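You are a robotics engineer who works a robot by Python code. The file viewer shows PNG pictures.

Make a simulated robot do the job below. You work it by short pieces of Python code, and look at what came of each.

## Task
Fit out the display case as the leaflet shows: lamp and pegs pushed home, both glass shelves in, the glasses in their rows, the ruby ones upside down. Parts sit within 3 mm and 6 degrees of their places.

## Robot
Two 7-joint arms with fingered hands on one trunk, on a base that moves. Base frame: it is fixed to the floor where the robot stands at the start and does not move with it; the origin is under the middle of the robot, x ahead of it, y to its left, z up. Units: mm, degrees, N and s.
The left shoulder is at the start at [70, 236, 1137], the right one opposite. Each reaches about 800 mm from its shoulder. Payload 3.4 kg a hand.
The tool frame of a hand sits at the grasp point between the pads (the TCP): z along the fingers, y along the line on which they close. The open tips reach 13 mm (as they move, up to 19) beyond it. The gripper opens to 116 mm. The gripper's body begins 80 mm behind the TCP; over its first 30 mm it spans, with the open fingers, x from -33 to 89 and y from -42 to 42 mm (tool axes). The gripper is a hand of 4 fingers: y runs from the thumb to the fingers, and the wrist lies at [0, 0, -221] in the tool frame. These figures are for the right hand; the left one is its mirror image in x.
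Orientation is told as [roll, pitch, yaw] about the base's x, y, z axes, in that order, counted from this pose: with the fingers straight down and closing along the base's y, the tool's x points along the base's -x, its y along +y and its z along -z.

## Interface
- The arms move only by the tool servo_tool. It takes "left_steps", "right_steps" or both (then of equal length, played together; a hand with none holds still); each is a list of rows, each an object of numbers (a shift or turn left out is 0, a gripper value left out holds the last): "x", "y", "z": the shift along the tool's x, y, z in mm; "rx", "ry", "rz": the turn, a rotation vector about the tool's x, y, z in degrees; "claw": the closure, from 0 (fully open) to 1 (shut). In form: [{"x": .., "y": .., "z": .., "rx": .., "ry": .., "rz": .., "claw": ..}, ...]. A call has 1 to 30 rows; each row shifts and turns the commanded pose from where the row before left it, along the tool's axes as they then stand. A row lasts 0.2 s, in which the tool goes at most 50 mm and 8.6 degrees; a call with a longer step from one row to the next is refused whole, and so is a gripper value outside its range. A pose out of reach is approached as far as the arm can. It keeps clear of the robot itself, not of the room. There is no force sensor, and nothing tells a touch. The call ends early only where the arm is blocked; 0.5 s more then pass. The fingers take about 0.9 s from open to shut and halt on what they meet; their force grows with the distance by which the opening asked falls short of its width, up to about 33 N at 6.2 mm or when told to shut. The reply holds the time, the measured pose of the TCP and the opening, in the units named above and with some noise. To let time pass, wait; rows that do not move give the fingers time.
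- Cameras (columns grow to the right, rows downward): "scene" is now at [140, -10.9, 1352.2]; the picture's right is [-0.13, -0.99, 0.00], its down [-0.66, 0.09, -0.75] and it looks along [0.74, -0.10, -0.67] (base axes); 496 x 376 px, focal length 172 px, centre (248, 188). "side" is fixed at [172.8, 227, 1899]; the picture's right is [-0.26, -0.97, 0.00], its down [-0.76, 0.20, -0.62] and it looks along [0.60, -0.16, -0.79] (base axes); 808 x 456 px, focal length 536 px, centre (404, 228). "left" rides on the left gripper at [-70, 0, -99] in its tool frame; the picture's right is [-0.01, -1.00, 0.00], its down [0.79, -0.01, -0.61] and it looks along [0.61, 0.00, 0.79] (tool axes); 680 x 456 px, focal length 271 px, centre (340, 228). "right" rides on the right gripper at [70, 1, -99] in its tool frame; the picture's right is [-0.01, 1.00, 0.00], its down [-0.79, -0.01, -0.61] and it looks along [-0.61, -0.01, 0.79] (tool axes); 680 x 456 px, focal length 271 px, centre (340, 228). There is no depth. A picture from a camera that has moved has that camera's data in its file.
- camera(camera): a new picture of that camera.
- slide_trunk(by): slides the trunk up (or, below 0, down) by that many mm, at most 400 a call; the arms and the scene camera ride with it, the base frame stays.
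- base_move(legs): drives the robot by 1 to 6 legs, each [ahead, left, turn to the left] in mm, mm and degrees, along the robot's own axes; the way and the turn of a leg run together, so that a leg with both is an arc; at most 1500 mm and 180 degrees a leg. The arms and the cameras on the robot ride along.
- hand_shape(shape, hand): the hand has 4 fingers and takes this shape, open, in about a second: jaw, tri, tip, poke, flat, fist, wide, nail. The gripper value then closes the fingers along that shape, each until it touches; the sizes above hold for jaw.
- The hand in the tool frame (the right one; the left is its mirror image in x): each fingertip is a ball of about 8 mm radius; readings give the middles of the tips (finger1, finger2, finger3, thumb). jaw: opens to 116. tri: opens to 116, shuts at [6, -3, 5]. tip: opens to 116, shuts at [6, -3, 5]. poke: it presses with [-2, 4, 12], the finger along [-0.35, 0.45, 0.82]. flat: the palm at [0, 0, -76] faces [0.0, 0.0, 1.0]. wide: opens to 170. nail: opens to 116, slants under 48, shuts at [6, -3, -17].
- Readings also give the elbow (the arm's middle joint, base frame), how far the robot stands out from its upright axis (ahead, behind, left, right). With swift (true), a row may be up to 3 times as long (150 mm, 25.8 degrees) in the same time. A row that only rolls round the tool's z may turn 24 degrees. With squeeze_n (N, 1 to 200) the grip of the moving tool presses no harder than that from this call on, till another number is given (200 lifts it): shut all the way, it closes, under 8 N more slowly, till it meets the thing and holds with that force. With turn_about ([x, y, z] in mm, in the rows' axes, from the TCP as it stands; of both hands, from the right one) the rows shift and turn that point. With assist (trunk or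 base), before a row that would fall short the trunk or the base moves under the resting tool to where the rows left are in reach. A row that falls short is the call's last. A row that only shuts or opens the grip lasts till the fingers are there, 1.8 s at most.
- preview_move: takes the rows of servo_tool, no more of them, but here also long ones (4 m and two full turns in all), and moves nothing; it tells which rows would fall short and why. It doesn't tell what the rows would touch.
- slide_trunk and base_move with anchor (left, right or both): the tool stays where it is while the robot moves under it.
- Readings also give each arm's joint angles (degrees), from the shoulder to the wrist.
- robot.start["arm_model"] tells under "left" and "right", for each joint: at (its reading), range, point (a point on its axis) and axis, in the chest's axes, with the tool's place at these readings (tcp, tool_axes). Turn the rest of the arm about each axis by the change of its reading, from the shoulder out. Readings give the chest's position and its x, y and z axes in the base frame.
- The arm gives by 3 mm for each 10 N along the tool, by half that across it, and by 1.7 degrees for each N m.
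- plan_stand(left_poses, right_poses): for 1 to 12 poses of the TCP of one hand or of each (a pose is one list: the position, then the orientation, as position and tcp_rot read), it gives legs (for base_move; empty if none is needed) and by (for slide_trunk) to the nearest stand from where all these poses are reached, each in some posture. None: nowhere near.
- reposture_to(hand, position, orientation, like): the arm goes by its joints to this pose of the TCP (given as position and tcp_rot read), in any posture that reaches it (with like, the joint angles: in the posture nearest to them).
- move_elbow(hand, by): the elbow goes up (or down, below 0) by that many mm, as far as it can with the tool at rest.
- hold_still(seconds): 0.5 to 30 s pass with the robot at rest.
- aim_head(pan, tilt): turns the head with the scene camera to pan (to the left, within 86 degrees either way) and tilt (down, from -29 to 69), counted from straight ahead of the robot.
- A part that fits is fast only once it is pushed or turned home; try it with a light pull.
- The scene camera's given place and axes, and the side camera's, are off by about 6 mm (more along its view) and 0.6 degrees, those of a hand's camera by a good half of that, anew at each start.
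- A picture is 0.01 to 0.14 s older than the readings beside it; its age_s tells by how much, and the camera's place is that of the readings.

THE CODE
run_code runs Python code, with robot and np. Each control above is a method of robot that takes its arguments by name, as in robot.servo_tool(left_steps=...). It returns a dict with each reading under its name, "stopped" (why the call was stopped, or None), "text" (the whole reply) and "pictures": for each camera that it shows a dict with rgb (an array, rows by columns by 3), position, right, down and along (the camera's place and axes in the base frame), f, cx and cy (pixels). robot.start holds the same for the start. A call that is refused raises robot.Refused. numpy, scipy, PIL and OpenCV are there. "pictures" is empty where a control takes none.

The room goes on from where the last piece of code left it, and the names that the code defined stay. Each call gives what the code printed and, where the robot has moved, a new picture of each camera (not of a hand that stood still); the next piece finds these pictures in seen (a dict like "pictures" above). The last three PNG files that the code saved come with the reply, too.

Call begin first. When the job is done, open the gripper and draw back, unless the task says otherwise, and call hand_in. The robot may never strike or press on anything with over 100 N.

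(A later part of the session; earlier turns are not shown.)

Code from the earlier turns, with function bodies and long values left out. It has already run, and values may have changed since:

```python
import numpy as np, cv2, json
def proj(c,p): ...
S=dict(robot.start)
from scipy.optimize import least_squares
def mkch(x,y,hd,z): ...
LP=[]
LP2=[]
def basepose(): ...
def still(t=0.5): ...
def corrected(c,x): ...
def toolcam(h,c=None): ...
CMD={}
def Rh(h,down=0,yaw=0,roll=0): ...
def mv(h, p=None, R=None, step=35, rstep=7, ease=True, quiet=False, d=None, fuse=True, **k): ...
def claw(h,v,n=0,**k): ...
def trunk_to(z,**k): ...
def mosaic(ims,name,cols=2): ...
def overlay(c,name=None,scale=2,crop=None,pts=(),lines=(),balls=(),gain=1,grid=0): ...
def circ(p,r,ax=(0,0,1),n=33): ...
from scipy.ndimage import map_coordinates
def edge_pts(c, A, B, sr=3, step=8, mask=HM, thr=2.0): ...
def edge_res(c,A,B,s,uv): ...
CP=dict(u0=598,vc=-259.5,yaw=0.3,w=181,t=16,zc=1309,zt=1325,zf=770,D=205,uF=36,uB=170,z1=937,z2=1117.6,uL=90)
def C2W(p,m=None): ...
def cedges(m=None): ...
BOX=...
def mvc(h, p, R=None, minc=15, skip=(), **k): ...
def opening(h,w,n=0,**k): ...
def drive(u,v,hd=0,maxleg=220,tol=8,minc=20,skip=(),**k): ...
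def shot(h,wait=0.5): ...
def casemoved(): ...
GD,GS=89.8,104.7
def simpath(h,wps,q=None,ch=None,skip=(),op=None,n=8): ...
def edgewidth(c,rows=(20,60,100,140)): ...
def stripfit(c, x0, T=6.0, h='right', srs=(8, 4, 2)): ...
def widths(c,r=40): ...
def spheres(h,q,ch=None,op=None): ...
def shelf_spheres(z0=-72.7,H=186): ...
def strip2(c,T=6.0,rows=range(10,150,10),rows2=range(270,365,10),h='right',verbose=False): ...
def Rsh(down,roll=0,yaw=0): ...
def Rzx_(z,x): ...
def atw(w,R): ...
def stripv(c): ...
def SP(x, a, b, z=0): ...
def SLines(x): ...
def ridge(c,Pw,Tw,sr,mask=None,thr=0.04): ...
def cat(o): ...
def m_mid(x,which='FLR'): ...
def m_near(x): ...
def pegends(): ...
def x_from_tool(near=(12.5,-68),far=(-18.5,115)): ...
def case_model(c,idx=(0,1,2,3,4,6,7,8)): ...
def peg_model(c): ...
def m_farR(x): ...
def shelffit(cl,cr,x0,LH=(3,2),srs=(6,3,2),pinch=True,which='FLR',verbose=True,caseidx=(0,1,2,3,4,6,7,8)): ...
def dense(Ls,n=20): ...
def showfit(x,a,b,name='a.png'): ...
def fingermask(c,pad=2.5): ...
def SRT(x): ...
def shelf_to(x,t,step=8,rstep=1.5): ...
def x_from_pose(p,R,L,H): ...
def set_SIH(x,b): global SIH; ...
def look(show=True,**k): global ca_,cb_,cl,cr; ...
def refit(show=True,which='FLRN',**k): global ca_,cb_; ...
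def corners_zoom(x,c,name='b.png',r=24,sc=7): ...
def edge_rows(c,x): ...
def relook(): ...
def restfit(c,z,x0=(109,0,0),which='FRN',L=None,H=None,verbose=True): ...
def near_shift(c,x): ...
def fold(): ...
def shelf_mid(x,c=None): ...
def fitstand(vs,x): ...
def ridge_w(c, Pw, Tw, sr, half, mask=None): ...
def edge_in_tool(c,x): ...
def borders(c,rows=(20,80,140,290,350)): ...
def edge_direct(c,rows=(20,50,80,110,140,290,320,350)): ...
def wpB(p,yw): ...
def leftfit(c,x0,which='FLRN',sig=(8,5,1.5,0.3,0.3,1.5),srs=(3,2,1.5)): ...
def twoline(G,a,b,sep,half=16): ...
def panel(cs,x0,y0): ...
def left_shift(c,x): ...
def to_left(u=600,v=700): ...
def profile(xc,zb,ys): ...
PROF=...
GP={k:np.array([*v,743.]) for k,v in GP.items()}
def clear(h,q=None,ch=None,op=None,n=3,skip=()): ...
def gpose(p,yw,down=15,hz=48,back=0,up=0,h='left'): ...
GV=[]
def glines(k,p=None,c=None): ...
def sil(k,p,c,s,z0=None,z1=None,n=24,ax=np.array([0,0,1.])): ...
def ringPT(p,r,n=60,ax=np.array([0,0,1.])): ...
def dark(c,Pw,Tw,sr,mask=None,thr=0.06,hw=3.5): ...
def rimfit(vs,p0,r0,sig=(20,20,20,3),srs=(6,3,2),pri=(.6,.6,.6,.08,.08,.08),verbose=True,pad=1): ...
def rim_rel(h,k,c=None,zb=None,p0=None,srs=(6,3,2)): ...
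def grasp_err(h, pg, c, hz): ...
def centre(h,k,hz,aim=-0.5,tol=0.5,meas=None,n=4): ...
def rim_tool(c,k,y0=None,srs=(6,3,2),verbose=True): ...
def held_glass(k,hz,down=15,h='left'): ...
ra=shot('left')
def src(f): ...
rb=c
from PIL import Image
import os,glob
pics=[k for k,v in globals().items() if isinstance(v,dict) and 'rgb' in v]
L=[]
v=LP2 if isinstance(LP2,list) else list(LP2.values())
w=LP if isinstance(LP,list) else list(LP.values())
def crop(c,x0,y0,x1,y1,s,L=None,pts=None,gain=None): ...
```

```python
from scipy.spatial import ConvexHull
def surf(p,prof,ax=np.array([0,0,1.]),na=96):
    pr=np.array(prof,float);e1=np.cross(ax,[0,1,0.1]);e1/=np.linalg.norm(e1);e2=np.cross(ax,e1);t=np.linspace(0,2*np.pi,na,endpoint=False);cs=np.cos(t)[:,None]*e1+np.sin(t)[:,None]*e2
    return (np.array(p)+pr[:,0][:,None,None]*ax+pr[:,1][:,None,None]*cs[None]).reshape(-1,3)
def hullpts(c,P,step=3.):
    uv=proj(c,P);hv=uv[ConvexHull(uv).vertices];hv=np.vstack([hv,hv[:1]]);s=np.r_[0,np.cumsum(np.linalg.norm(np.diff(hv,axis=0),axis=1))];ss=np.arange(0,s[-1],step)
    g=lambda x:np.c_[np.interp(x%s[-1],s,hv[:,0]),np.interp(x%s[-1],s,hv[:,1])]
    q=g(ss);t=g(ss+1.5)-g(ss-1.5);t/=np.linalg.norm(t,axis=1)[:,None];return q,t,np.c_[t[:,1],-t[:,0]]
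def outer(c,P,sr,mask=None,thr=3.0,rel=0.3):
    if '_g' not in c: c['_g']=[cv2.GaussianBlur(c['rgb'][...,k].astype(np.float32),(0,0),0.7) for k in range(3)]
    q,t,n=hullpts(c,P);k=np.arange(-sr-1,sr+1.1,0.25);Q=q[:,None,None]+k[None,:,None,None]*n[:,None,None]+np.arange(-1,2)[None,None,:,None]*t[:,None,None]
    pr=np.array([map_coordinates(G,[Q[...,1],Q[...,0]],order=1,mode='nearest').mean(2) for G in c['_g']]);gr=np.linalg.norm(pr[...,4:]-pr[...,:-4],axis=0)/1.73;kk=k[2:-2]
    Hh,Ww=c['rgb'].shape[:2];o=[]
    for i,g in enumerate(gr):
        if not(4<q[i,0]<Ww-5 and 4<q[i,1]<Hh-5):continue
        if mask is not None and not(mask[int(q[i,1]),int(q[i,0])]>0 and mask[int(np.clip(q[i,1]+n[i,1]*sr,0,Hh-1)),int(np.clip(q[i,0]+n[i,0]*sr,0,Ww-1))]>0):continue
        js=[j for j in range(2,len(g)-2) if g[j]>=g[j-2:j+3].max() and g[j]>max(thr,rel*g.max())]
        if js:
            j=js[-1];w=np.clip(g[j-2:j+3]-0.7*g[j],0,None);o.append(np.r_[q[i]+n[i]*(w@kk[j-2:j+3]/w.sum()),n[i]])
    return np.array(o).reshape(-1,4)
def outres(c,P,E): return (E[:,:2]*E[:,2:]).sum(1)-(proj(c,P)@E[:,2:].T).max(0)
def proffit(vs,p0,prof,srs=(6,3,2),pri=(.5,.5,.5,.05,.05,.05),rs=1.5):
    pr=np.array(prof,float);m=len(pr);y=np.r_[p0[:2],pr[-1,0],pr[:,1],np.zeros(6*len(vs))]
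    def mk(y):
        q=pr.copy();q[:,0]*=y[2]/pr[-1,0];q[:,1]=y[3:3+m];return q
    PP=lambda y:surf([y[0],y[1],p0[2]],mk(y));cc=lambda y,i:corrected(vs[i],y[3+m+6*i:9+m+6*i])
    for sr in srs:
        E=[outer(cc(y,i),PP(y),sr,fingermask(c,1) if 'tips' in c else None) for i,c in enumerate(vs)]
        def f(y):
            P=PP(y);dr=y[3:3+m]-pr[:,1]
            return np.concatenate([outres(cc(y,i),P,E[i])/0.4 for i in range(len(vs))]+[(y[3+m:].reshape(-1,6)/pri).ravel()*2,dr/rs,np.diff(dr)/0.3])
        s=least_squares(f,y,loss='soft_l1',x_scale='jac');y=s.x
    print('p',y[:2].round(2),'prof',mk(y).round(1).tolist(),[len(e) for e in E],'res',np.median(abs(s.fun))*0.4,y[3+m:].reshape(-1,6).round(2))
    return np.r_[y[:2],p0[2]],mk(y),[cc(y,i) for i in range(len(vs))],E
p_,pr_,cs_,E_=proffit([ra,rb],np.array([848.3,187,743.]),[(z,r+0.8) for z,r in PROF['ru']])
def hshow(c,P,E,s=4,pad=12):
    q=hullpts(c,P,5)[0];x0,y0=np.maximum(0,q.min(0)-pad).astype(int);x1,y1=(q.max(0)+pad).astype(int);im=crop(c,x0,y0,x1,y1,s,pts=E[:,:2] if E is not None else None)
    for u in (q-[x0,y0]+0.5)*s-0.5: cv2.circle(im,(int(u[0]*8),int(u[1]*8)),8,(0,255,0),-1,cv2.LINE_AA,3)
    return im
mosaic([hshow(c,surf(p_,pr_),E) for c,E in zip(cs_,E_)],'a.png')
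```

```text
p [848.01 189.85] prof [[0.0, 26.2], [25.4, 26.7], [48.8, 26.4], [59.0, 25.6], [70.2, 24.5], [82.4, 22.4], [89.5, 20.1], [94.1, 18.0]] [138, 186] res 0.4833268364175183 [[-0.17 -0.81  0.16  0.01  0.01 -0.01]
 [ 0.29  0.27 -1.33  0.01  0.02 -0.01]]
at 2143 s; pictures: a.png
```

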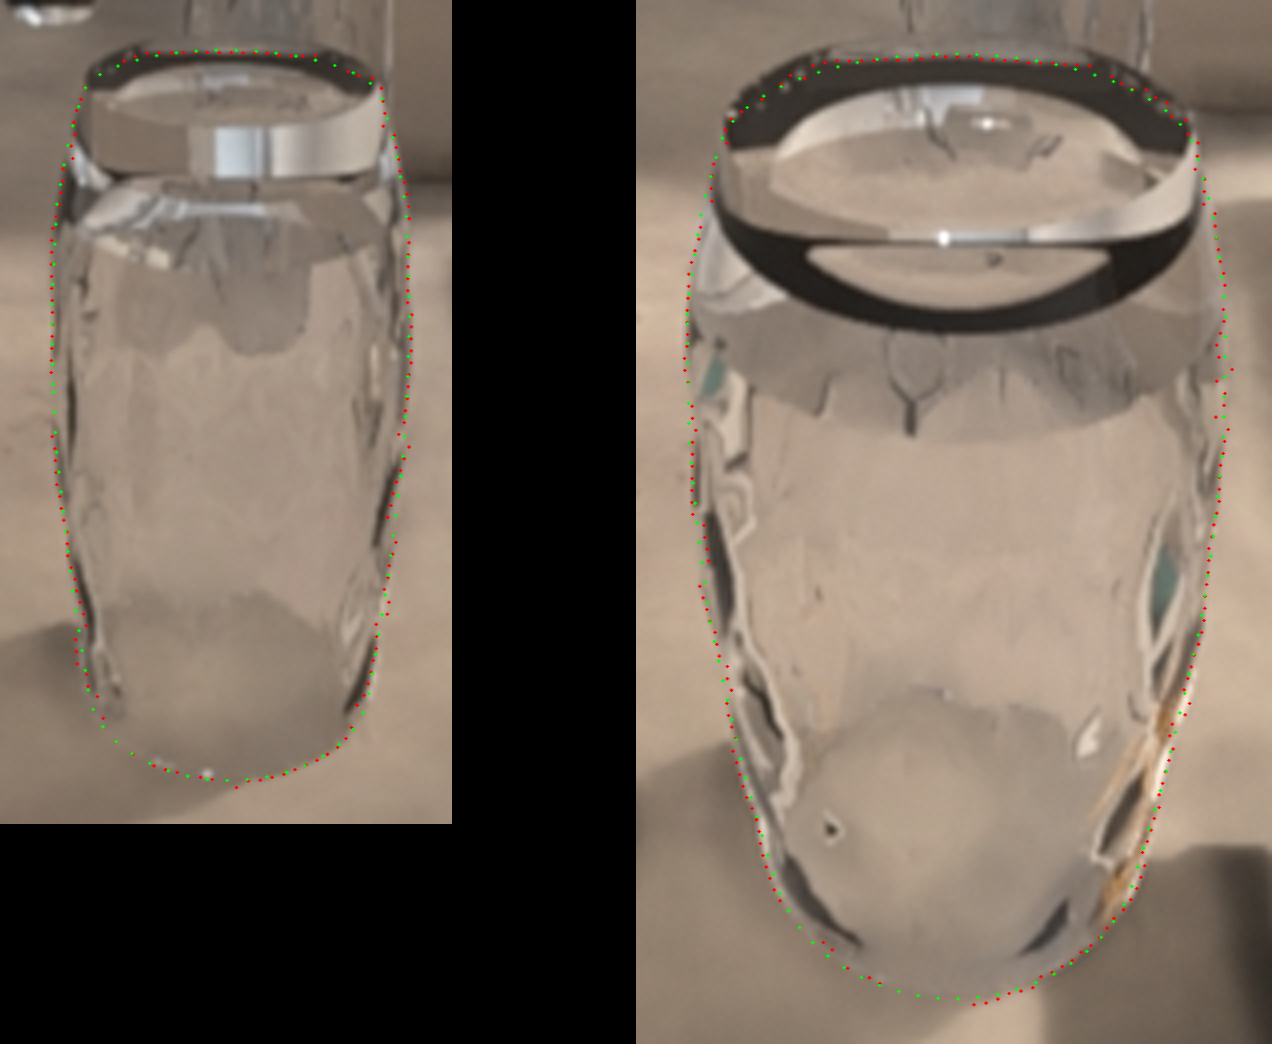

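```python
outer.__defaults__=(None,2.5,0.1)
pr0=[(z*96/92.5,r+0.3) for z,r in PROF['ru']]
p_,pr_,cs_,E_=proffit([ra,rb],np.array([848.,189,743.]),pr0,srs=(4,2.5,1.5))
mosaic([hshow(c,surf(p_,pr_),E) for c,E in zip(cs_,E_)],'a.png')
print([ (x['position'].round().tolist(),proj(x,p_).round().tolist()) for x in (GV if isinstance(GV,list) else GV.values())])
GVl=GV if isinstance(GV,list) else list(GV.values())
ims=[]
for x in GVl:
    uv=proj(x,p_+[0,0,45])
    if 40<uv[0]<640 and 40<uv[1]<400: ims.append(hshow(x,surf(p_,pr_),None,s=5))
mosaic(ims,'b.png',cols=3)
```

```text
p [848.07 188.41] prof [[0.0, 27.3], [25.9, 27.0], [49.7, 26.7], [60.0, 25.8], [71.4, 24.7], [83.8, 22.2], [91.1, 19.4], [95.7, 17.3]] [127, 179] res 0.35037562791865184 [[-0.23 -0.91  0.18  0.01  0.   -0.01]
 [ 0.21  0.23 -1.42 -0.01  0.02 -0.01]]
[([878.0, 372.0, 1038.0], [361.0, 159.0]), ([967.0, 372.0, 1027.0], [407.0, 140.0]), ([897.0, 251.0, 1018.0], [383.0, 249.0])]
at 2143 s; pictures: a.png, b.png
```

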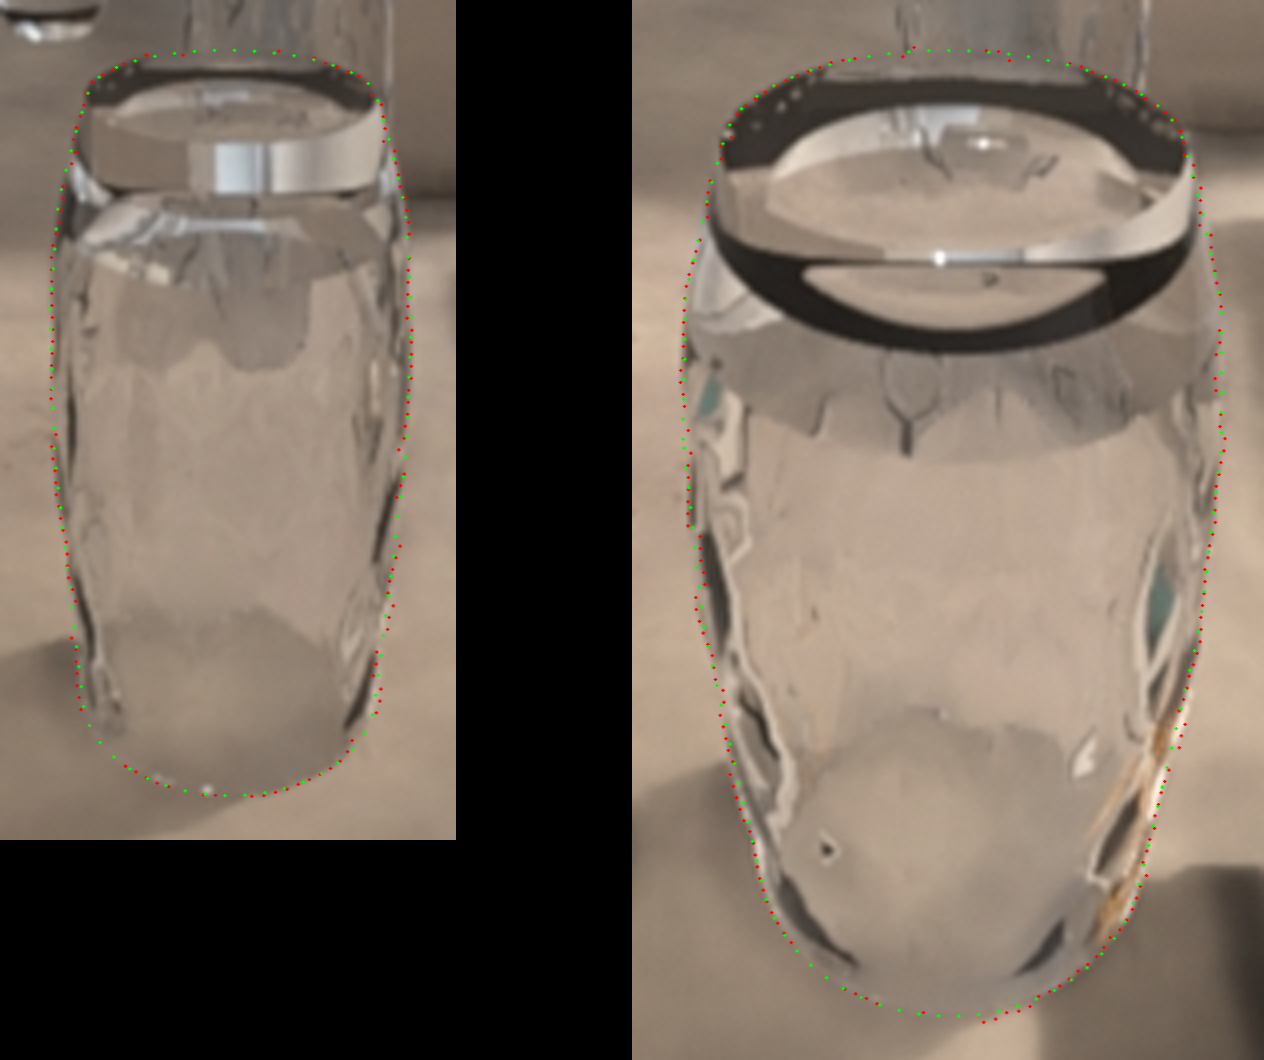

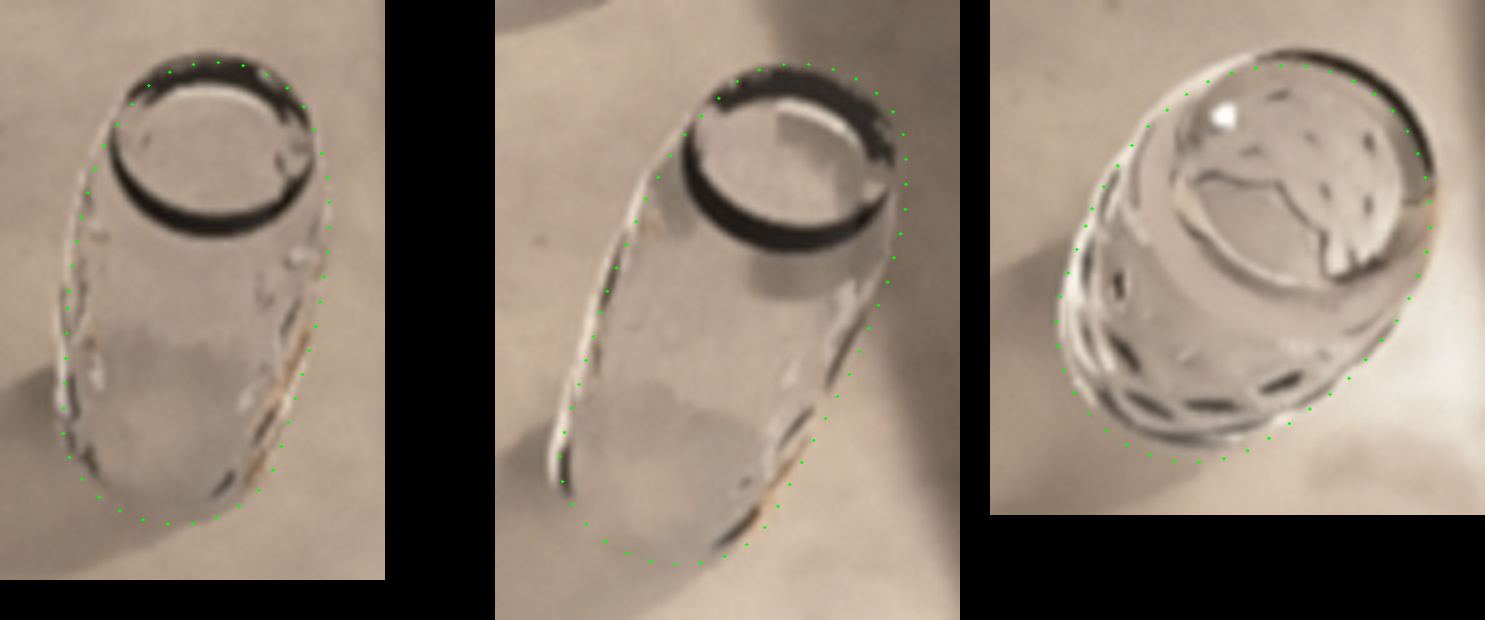

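```python
PROF['ru']=[(0,27.2),(26,27.1),(49.7,26.7),(60,25.9),(71.4,24.7),(83.8,22.2),(91.1,19.4),(95.7,17.3)]
HULL={'ru':PROF['ru'],'am':PROF['am']}
def sil_rel(h,k,c=None,p0=None,srs=(6,3,2,1.5),sz=1.0,verbose=True):
    c=c or shot(h);p0=np.array(GP[k] if p0 is None else p0,float);y=p0.copy();m=fingermask(c,1) if 'tips' in c else None;pr=HULL[k[:2]]
    for sr in srs:
        E=outer(c,surf(y,pr),sr,m);s=least_squares(lambda y:np.r_[outres(c,surf(y,pr),E)/0.4,(y[2]-p0[2])/sz*3],y,loss='soft_l1');y=s.x
    if verbose:print('  sil',y.round(2),'n',len(E),'res %.2f'%(np.median(abs(s.fun))*0.4))
    c['E']=E;c['P']=surf(y,pr);return y,c
def sil_tool(c,k,hz=47,y0=None,srs=(6,3,2,1.5),verbose=True,st=3.):
    h=c['h'];tc=toolcam(h,c);sx=-1 if h=='left' else 1;p,R=c['tool'];up=R[2];m=fingermask(c,1);pr=HULL[k[:2]];f=np.cross(up,[0,1,0])*sx;f/=np.linalg.norm(f);sd=np.cross(f,up)*sx
    y=np.r_[np.array([0,0,4.5]),0,0] if y0 is None else np.array(y0)
    def ax(y):
        a=up+np.radians(y[3])*f+np.radians(y[4])*sd;return a/np.linalg.norm(a)
    PP=lambda y:surf(y[:3]-ax(y)*hz,pr,ax(y))
    for sr in srs:
        E=outer(tc,PP(y),sr,m);s=least_squares(lambda y:np.r_[outres(tc,PP(y),E)/0.4,y[3:]/st],y,loss='soft_l1');y=s.x
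    base=y[:3]-ax(y)*hz;d=base-[0,0,4.5]
    if verbose:print('  mid(tool)',y[:3].round(2),'tilt fwd %.1f side %.1f'%tuple(y[3:]),'base: ahead %.1f side %.1f below %.1f'%(d@f,d@sd,-d@up),'n',len(E),'res %.2f'%(np.median(abs(s.fun))*0.4))
    c['tshow']=(tc,PP(y),E);return y,base,ax(y)
pg,c=sil_rel('left','ru2',p0=[848,188,743]);grasp_err('left',pg,c,47);y,b_,a_=sil_tool(c,'ru2');print(np.cross(c['tool'][1][2],[0,1,0])*-1)
opening('left',66);claw('left',1,squeeze_n=7);c=shot('left');y,b_,a_=sil_tool(c,'ru2');g0=c
Image.fromarray(hshow(*c['tshow'],pad=30)).save('a.png')
```

```text
sil [848.38 187.47 742.14] n 169 res 0.37
  axis ahead 0.2 side -0.4 pinch height 46.7
  mid(tool) [-0.89  0.88  3.17] tilt fwd -0.2 side -0.1 base: ahead -1.0 side 1.0 below 45.9 n 171 res 0.33
[-0.21 -0.    0.98]
left opening 65.4 [[-19.0, 39.9, 4.5], [18.5, 40.4, 4.8], [18.9, -40.8, 5.7], [-18.0, -41.2, 5.4]]
left opening 47.3 [[-18.3, 30.0, 4.3], [18.5, 32.4, 4.4], [19.1, -31.8, 4.1], [-17.7, -31.1, 3.9]]
  mid(tool) [-0.79  0.08  2.8 ] tilt fwd -0.4 side -0.1 base: ahead -1.1 side 0.2 below 45.9 n 131 res 0.21
at 2147 s; pictures: scene, left, side, a.png
```

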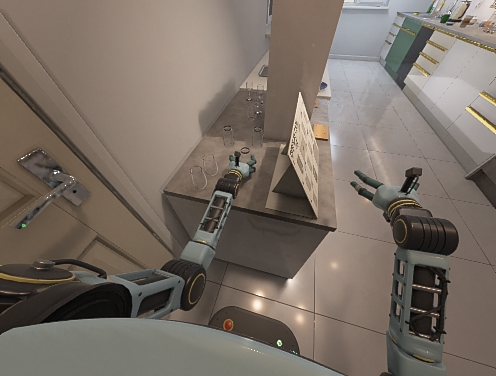

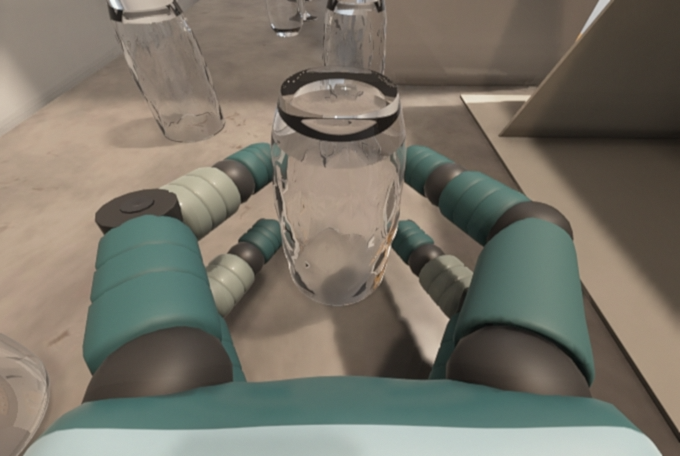

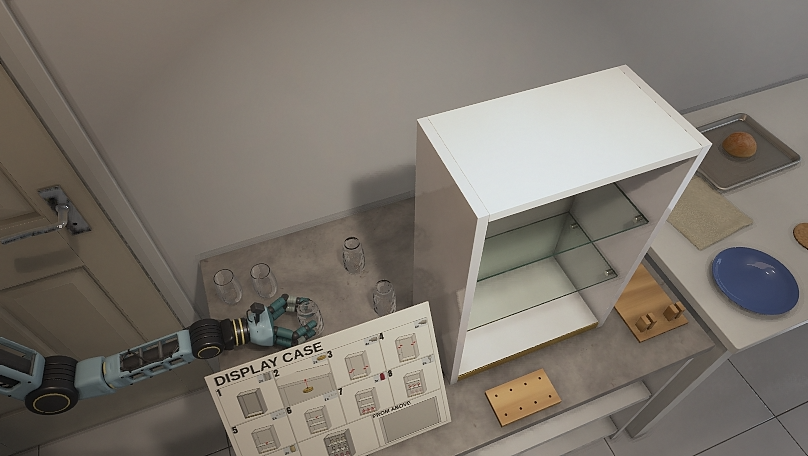

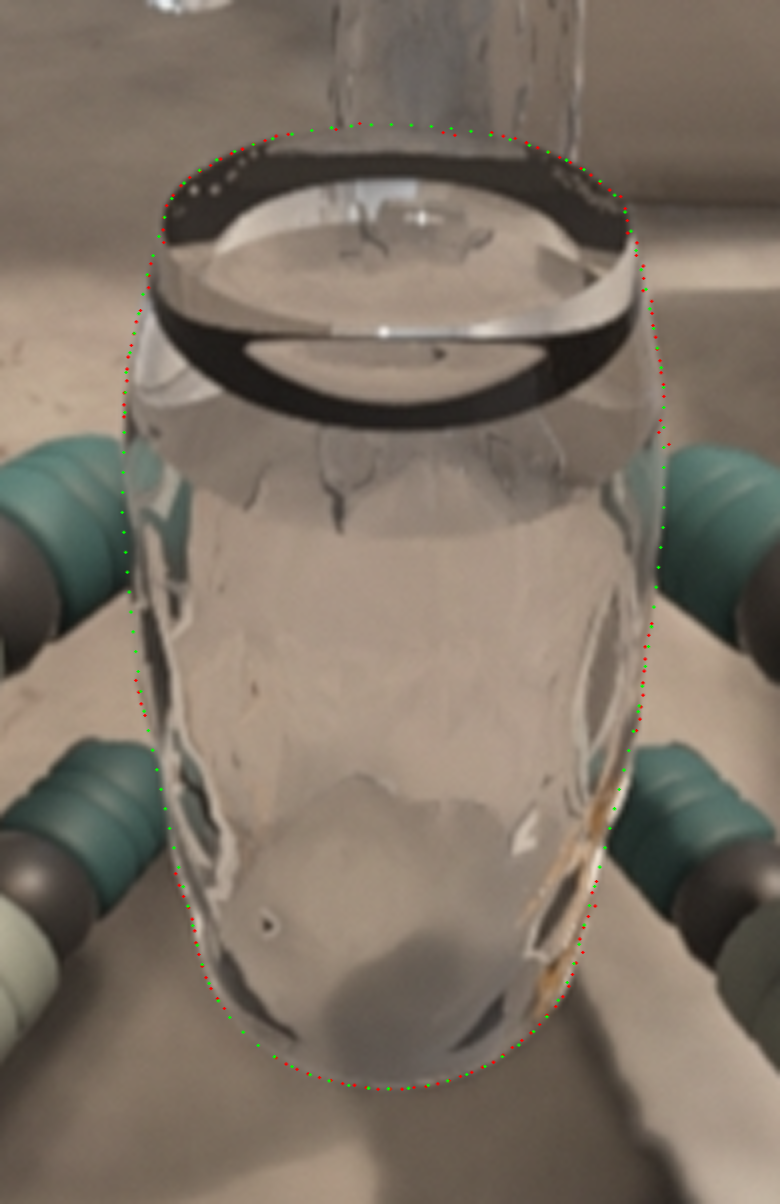

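```python
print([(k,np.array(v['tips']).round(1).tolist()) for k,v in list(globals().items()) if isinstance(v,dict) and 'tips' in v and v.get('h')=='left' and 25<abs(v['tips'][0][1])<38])
held_glass('ru2',46,12)
mv('left',d=[0,0,25],step=6);c=shot('left');y,b_,a_=sil_tool(c,'ru2',y0=y)
still(3);c=shot('left');y,b_,a_=sil_tool(c,'ru2',y0=y);print(S['left_opening'])
```

```text
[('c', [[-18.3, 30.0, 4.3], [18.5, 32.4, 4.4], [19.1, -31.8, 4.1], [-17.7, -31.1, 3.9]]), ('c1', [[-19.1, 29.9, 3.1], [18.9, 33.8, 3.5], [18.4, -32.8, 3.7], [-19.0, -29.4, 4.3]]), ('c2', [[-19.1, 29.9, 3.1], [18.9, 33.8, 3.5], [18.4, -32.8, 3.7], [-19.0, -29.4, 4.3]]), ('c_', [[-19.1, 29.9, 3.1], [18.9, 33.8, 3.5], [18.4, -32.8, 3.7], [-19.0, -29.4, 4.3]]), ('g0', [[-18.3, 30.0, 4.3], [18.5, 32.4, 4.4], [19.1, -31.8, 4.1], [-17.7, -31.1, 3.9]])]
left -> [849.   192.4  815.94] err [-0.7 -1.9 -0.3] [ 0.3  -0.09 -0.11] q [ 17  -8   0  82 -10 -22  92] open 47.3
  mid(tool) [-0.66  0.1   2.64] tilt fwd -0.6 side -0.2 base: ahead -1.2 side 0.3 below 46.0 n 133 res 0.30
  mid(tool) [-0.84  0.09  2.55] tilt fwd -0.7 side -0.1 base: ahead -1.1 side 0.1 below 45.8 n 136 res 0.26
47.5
at 2153 s; pictures: scene, left, side
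```

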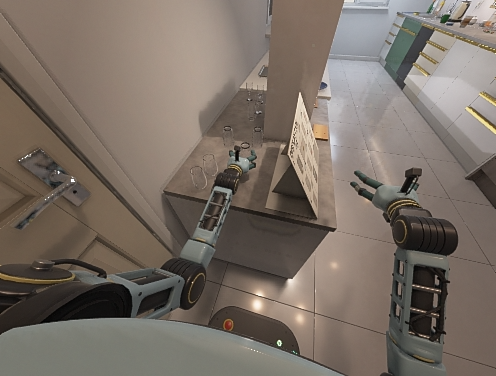

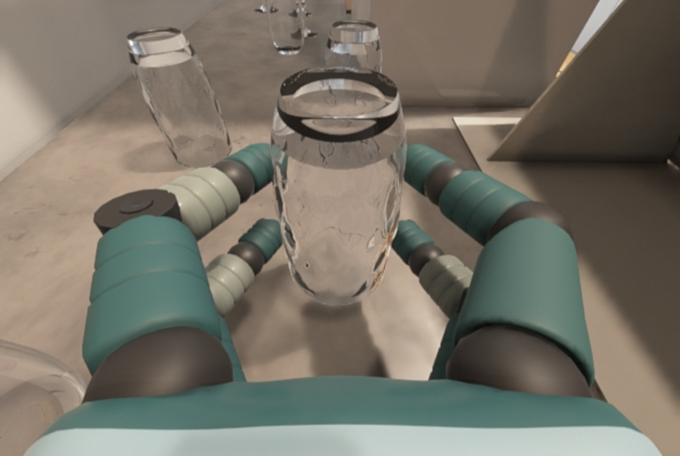

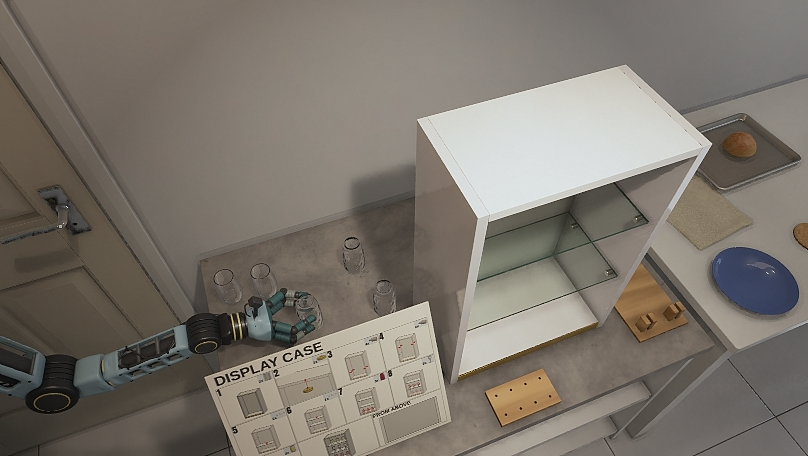

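```python
print(BOX);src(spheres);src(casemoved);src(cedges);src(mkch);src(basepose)
R=Rh('left',12,-90)
q=simpath('left',[([849,192,900],R),([849,300,920],R),([849,340,920],R)])
```

```text
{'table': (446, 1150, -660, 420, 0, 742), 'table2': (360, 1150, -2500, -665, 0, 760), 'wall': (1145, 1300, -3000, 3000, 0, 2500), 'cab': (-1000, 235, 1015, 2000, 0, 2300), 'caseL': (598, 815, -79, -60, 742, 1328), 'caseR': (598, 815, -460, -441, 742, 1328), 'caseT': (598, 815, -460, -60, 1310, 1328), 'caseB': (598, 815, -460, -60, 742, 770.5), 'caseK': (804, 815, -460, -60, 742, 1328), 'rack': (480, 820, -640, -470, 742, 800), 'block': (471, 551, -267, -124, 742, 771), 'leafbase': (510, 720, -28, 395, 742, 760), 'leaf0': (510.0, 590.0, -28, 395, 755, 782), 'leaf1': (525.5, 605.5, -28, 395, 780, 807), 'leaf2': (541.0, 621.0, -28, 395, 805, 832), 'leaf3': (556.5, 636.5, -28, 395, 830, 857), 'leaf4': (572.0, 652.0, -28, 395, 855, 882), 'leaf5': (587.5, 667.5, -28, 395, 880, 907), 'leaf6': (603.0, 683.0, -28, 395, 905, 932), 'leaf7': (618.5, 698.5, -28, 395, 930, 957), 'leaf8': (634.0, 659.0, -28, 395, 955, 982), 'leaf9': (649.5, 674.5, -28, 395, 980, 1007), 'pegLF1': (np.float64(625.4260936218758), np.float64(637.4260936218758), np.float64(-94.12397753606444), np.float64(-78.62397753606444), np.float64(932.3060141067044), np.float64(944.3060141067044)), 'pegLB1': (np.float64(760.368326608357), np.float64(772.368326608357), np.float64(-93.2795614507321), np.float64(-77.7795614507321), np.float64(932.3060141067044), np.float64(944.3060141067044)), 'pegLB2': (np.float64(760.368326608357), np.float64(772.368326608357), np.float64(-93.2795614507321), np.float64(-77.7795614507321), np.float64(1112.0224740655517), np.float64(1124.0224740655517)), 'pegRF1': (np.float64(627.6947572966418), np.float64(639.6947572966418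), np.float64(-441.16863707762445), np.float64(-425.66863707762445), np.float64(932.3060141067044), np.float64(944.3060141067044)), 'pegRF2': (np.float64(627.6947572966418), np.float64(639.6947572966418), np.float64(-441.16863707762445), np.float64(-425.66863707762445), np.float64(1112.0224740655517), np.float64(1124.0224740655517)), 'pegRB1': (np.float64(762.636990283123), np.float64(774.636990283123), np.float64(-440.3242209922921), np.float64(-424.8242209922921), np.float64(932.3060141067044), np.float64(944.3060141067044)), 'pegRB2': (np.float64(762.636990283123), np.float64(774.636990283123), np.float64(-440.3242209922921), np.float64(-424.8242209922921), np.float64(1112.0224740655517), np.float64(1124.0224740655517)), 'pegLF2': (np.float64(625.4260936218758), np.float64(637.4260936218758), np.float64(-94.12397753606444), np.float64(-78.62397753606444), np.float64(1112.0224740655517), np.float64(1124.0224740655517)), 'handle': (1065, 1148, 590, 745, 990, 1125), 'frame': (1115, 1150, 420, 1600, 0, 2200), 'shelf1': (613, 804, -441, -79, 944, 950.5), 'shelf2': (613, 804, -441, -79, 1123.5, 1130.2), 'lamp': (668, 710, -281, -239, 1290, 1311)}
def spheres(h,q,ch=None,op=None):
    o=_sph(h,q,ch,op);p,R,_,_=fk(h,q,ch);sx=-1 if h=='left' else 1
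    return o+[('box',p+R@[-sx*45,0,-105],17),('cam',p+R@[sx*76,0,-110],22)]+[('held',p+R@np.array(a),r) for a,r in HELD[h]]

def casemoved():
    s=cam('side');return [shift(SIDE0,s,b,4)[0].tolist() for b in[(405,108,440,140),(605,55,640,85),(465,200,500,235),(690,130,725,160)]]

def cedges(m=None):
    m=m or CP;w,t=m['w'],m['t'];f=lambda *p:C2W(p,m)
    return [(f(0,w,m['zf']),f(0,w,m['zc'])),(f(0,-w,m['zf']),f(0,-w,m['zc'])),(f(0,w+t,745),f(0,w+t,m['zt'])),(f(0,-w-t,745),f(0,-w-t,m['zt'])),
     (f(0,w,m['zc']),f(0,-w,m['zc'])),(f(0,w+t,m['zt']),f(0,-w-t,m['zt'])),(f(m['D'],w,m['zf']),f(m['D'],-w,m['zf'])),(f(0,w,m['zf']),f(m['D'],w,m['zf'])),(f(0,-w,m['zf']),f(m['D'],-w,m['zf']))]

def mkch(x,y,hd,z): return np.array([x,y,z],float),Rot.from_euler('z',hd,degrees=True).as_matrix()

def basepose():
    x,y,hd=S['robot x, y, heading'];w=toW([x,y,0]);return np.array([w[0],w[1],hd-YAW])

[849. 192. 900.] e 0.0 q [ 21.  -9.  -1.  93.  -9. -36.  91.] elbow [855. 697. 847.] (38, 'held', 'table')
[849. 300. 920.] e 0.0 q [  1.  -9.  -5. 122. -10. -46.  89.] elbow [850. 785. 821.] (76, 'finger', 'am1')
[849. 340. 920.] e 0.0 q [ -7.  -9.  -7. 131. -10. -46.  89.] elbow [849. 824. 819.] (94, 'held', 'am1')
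at 2153 s; pictures: none, as the robot has not moved
```

```python
mvc('left',[849,192,900],step=20);mvc('left',[849,310,910],step=25);trunk_to(1430)
c=shot('left');y,b_,a_=sil_tool(c,'ru2',y0=y);print(CMD['left'][0],CMD['right'][0],clear('left'),clear('right'))
drive(660,715,-90,maxleg=400)
c=shot('left');y,b_,a_=sil_tool(c,'ru2',y0=y)
```

```text
left -> [849. 192. 900.] err [-0.9 -0.1  0.1] [ 0.2  -0.11 -0.21] q [ 21  -9  -1  94  -9 -37  90] open 47.5
   clear [(79, 'finger', 'am1'), (89, 'wrist', 'leaf7'), (106, 'wrist', 'leaf6')] elbow [857. 700. 848.]
left -> [849. 310. 910.] err [ 0.  -0.9 -1.5] [ 0.1  -0.08 -0.31] q [ -2  -9  -6 123 -10 -44  89] open 47.5
   clear [(91, 'finger', 'am2'), (94, 'finger', 'leaf7'), (94, 'held', 'am1')] elbow [852. 796. 818.]
chest [ 660.86  887.9  1428.  ]
  mid(tool) [-1.78  0.23  1.23] tilt fwd -2.6 side 0.8 base: ahead -0.7 side -0.5 below 44.5 n 123 res 0.55
[ 849.02  308.87 1249.6 ] [ 393.28  332.62 1256.3 ] [(152, 'elbow', 'handle'), (160, 'upper', 'frame'), (190, 'upper', 'wall')] [(196, 'elbow', 'cab'), (288, 'tip', 'leaf9'), (298, 'tip', 'leaf8')]
base [656.5 713.1 -89.9] legs 2 t 2165.2 clear (146, 'elbow', 'handle', 'left')
  mid(tool) [-0.95 -0.02  2.93] tilt fwd -0.7 side 0.0 base: ahead -0.7 side -0.0 below 45.7 n 150 res 0.34
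at 2166 s; pictures: scene, right, left, side
```

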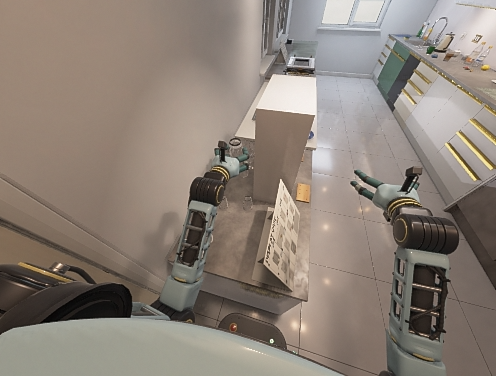

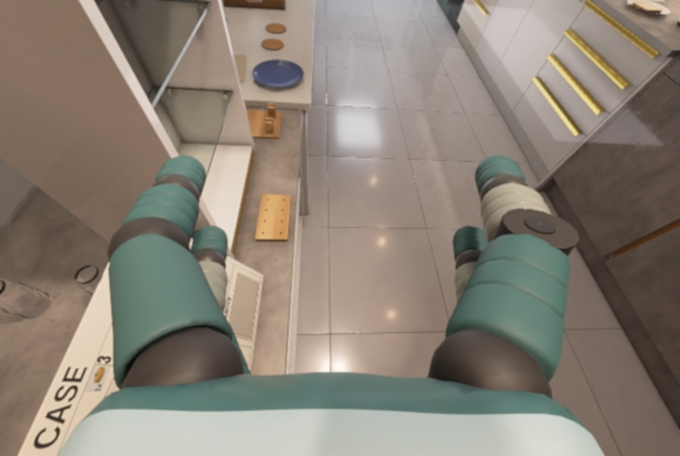

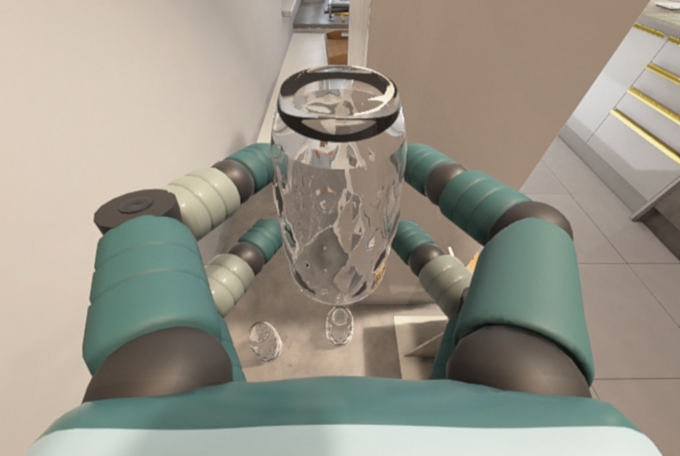

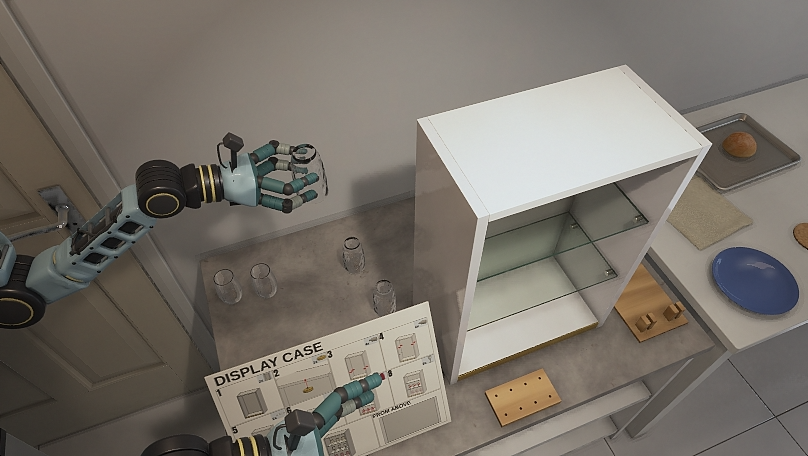

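```python
print({k:v for k,v in S.items() if 'out' in k or 'stand' in k})
drive(400,700,-90,maxleg=300);drive(100,680,-90,maxleg=320)
c=shot('left');y,b_,a_=sil_tool(c,'ru2',y0=y)
```

```text
{'stands out': [603.0, 263.0, 296.0, 346.0], "left joints allow a turn about the tool's z of": [360.0, -50.0], 'right hand out of reach, approached as far as the arm can': 'row 6 (row 6: joint 4 at its end (1 is at the shoulder); short by 21.0 mm and 3.0 degrees)', "right joints allow a turn about the tool's z of": [350.0, -60.0], 'left hand out of reach, approached as far as the arm can': 'row 1 (row 1: joint 7 at its end (1 is at the shoulder); short by 8.0 mm and 2.0 degrees)'}
base [402.4 702.  -90.1] legs 1 t 2167.8 clear (150, 'held', 'caseL', 'left')
base [102.7 679.1 -90.1] legs 1 t 2170.1 clear (153, 'held', 'caseL', 'left')
  mid(tool) [-0.81  0.08  2.75] tilt fwd -1.3 side -0.1 base: ahead -0.5 side 0.1 below 45.8 n 141 res 0.35
at 2171 s; pictures: scene, right, left, side
```

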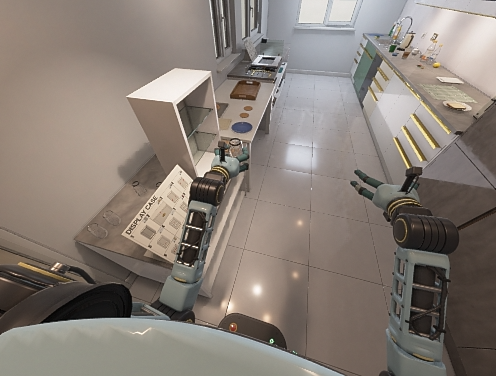

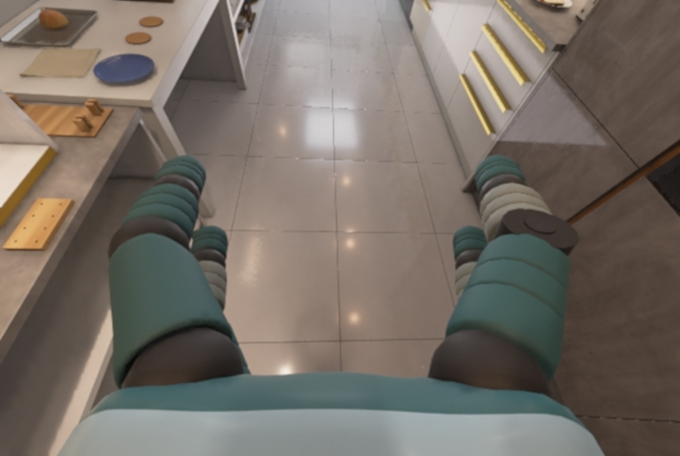

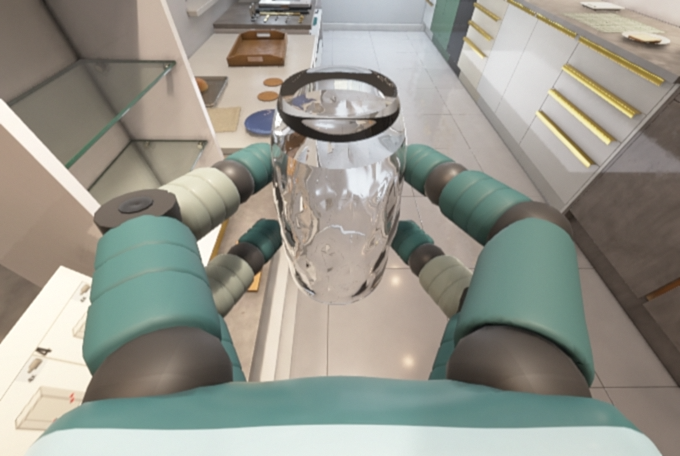

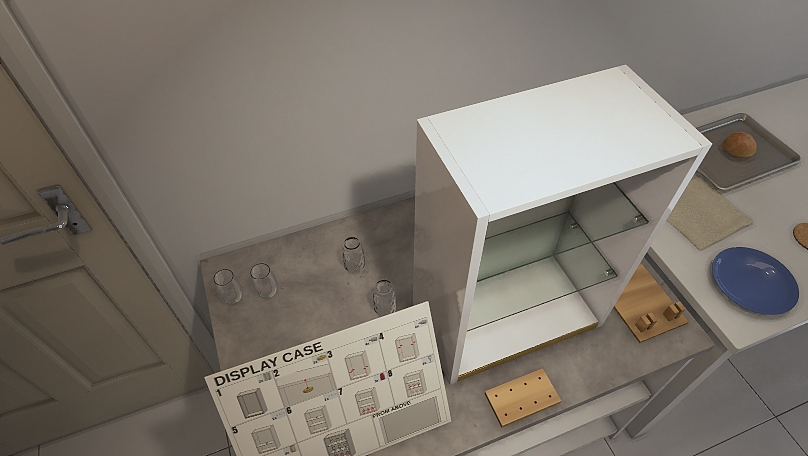

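```python
qL=np.array(S['left_joint angles'],float)
for bu,zc,lat in[(-60,1110,0),(-60,1110,GS),(-60,1110,-GS)]:
    tg=C2W((GD,lat,770.5));ch=mkch(bu,tg[1]-190,0,zc);print('--',bu,zc,lat)
    simpath('left',[gpose(tg,0.36,13,46,170,40),gpose(tg,0.36,13,46,130,8),gpose(tg,0.36,13,46,0,8),gpose(tg,0.36,13,46,0,0)],q=qL,ch=ch,skip=('caseB',),op=50)
    print(clear('right',None,ch))
```

```text
-- -60 1110 0
[ 513. -261.  858.] e 0.0 q [ -8.  -9.  -4. 116. -10. -31.  91.] elbow [   1. -256.  839.] (39, 'held', 'block')
[ 553. -260.  826.] e 0.0 q [ -0.  -8.  -2. 102. -10. -25.  92.] elbow [  35. -255.  840.] (8, 'held', 'block')
[ 683. -260.  826.] e 0.0 q [ 29.  -9.   3.  65. -13. -16.  94.] elbow [ 163. -253.  887.] (6, 'cam', 'shelf1')
[ 683. -260.  818.] e 0.0 q [ 29.  -9.   4.  63. -13. -15.  94.] elbow [ 164. -253.  887.] (6, 'cam', 'shelf1')
[(108, 'tip', 'rack'), (147, 'tip', 'table2'), (165, 'tip', 'table')]
-- -60 1110 104.7
[ 513. -156.  858.] e 0.0 q [ -8.  -9.  -4. 116. -10. -31.  91.] elbow [   0. -152.  839.] (39, 'held', 'block')
[ 553. -156.  826.] e 0.0 q [ -1.  -8.  -2. 102. -10. -25.  92.] elbow [  34. -150.  840.] (8, 'held', 'block')
[ 683. -155.  826.] e 0.0 q [ 28.  -9.   3.  65. -13. -16.  94.] elbow [ 162. -148.  886.] (6, 'cam', 'shelf1')
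[ 683. -155.  818.] e 0.0 q [ 29.  -9.   4.  63. -13. -15.  94.] elbow [ 163. -148.  887.] (7, 'cam', 'shelf1')
[(107, 'tip', 'rack'), (117, 'tip', 'caseR'), (141, 'tip', 'shelf1')]
-- -60 1110 -104.7
[ 514. -365.  858.] e 0.0 q [ -8.  -9.  -4. 115. -10. -31.  91.] elbow [   1. -361.  839.] (65, 'finger', 'rack')
[ 554. -365.  826.] e 0.0 q [ -0.  -8.  -2. 102. -10. -25.  92.] elbow [  36. -360.  840.] (36, 'held', 'table')
[ 684. -364.  826.] e 0.0 q [ 29.  -9.   3.  64. -13. -16.  94.] elbow [ 164. -357.  887.] (5, 'cam', 'shelf1')
[ 684. -364.  818.] e 0.0 q [ 29.  -9.   4.  63. -13. -15.  94.] elbow [ 164. -358.  888.] (6, 'cam', 'shelf1')
[(147, 'tip', 'table2'), (157, 'tip', 'rack'), (191, 'tip', 'table')]
at 2171 s; pictures: none, as the robot has not moved
```

```python
BOX['block']=(471,551,-267,-124,742,756)
drive(-120,250,-90,maxleg=500);drive(-130,-100,-45,maxleg=400);drive(-120,-450,0,maxleg=400)
trunk_to(1090);drive(-60,-450,0)
c=shot('left');y,b_,a_=sil_tool(c,'ru2',y0=y);print(CMD['left'][0],clear('left'),clear('right'))
```

```text
base [-120.5  252.6  -89.8] legs 2 t 2175.4 clear (309, 'tip', 'caseL', 'left')
base [-129.6  -99.3  -44.8] legs 2 t 2179.7 clear (155, 'tip', 'caseT', 'left')
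base [-123.8 -448.    -0.9] legs 1 t 2182.7 clear (84, 'held', 'caseT', 'left')
chest [-124.21 -447.11 1093.5 ]
base [ -60.8 -448.1   -0.1] legs 1 t 2189.4 clear (64, 'held', 'shelf1', 'left')
  mid(tool) [-0.81 -0.02  3.75] tilt fwd -1.1 side -0.0 base: ahead 0.3 side 0.0 below 46.0 n 151 res 0.24
[ 520.25 -262.28  912.  ] [(64, 'held', 'shelf1'), (107, 'held', 'caseB'), (109, 'held', 'block')] [(87, 'tip', 'rack'), (126, 'tip', 'table2'), (144, 'tip', 'table')]
at 2190 s; pictures: scene, right, left, side
```

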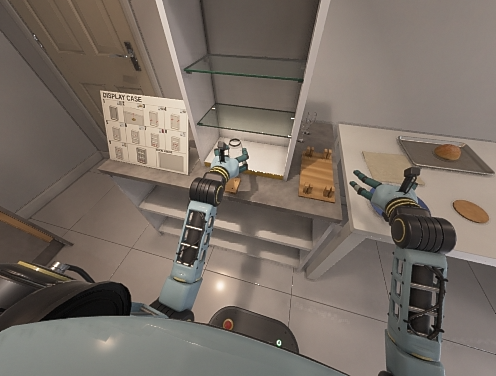

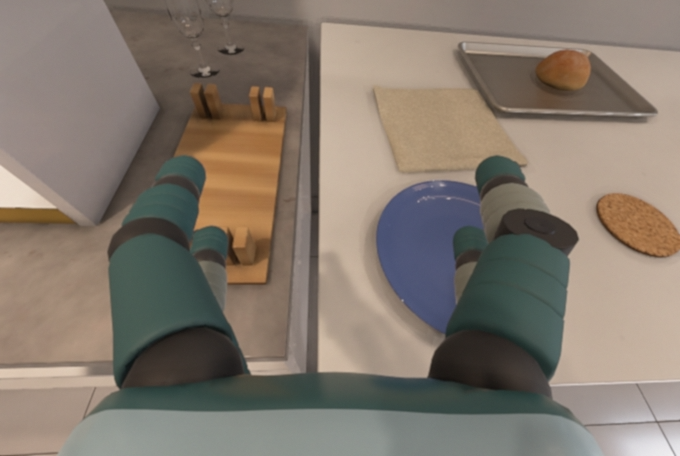

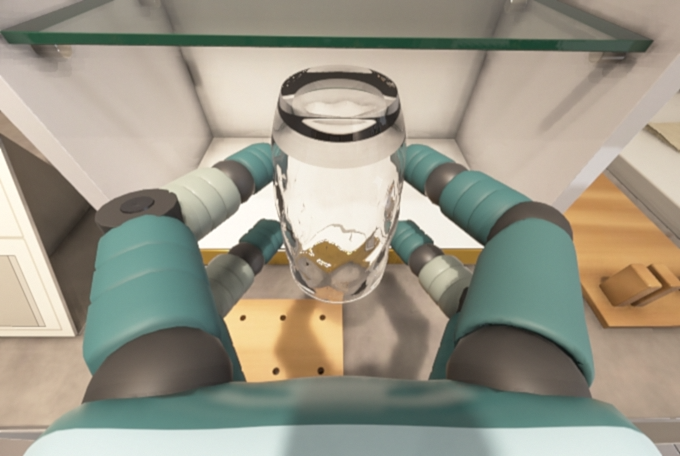

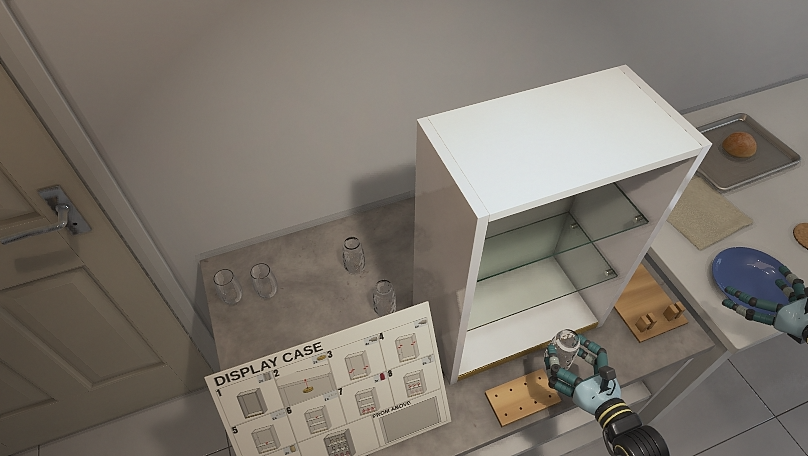

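```python
tg=C2W((GD,0,770.5))
mvc('left',*gpose(tg,0.36,13,46,140,10),step=15,skip=('block',));c=shot('left');y,b_,a_=sil_tool(c,'ru2',y0=y);k1=c
print(CP,clear('left'))
overlay(c,'a.png',2,lines=dense([list(e) for e in cedges()]))
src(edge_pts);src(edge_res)
```

```text
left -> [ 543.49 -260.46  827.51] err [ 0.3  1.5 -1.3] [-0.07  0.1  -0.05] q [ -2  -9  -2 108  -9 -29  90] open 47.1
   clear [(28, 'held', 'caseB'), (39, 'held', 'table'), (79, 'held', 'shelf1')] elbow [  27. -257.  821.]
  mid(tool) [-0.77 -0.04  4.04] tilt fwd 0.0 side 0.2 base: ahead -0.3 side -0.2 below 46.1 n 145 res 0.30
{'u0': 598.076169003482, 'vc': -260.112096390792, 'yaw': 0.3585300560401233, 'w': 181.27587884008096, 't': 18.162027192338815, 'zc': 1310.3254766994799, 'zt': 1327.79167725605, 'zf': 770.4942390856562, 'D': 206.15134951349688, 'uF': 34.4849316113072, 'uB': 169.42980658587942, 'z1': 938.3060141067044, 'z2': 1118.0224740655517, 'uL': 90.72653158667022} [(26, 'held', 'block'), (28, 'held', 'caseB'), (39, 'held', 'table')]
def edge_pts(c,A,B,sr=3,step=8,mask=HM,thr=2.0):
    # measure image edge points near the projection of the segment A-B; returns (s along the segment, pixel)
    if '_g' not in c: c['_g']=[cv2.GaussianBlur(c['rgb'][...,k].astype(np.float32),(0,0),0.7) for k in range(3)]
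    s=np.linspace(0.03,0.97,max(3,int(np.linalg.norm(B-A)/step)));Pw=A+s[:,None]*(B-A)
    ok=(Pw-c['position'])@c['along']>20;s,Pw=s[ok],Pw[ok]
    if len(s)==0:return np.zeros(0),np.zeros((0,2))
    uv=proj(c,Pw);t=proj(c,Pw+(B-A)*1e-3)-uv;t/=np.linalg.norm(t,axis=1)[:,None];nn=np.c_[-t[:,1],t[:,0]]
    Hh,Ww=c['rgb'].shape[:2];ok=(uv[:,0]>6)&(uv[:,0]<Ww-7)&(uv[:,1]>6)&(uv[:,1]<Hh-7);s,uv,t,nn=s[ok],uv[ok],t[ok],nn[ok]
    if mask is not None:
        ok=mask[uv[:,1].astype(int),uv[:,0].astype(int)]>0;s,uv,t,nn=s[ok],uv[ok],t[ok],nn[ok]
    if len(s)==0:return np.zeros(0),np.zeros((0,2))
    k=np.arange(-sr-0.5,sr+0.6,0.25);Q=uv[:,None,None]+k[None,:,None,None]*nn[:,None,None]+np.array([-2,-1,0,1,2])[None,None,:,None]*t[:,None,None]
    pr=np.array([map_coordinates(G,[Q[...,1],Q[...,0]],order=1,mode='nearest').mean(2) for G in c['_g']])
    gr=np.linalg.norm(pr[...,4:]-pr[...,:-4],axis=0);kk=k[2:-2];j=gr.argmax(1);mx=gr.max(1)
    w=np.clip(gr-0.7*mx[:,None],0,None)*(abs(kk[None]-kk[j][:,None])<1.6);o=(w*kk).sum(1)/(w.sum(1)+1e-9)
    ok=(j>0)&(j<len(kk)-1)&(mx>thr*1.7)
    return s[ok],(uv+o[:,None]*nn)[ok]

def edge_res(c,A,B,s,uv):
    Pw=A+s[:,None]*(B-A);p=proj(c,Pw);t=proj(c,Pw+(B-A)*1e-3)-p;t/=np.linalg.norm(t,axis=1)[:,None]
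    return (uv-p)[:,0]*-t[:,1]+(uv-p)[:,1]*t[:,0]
at 2193 s; pictures: scene, left, side, a.png
```

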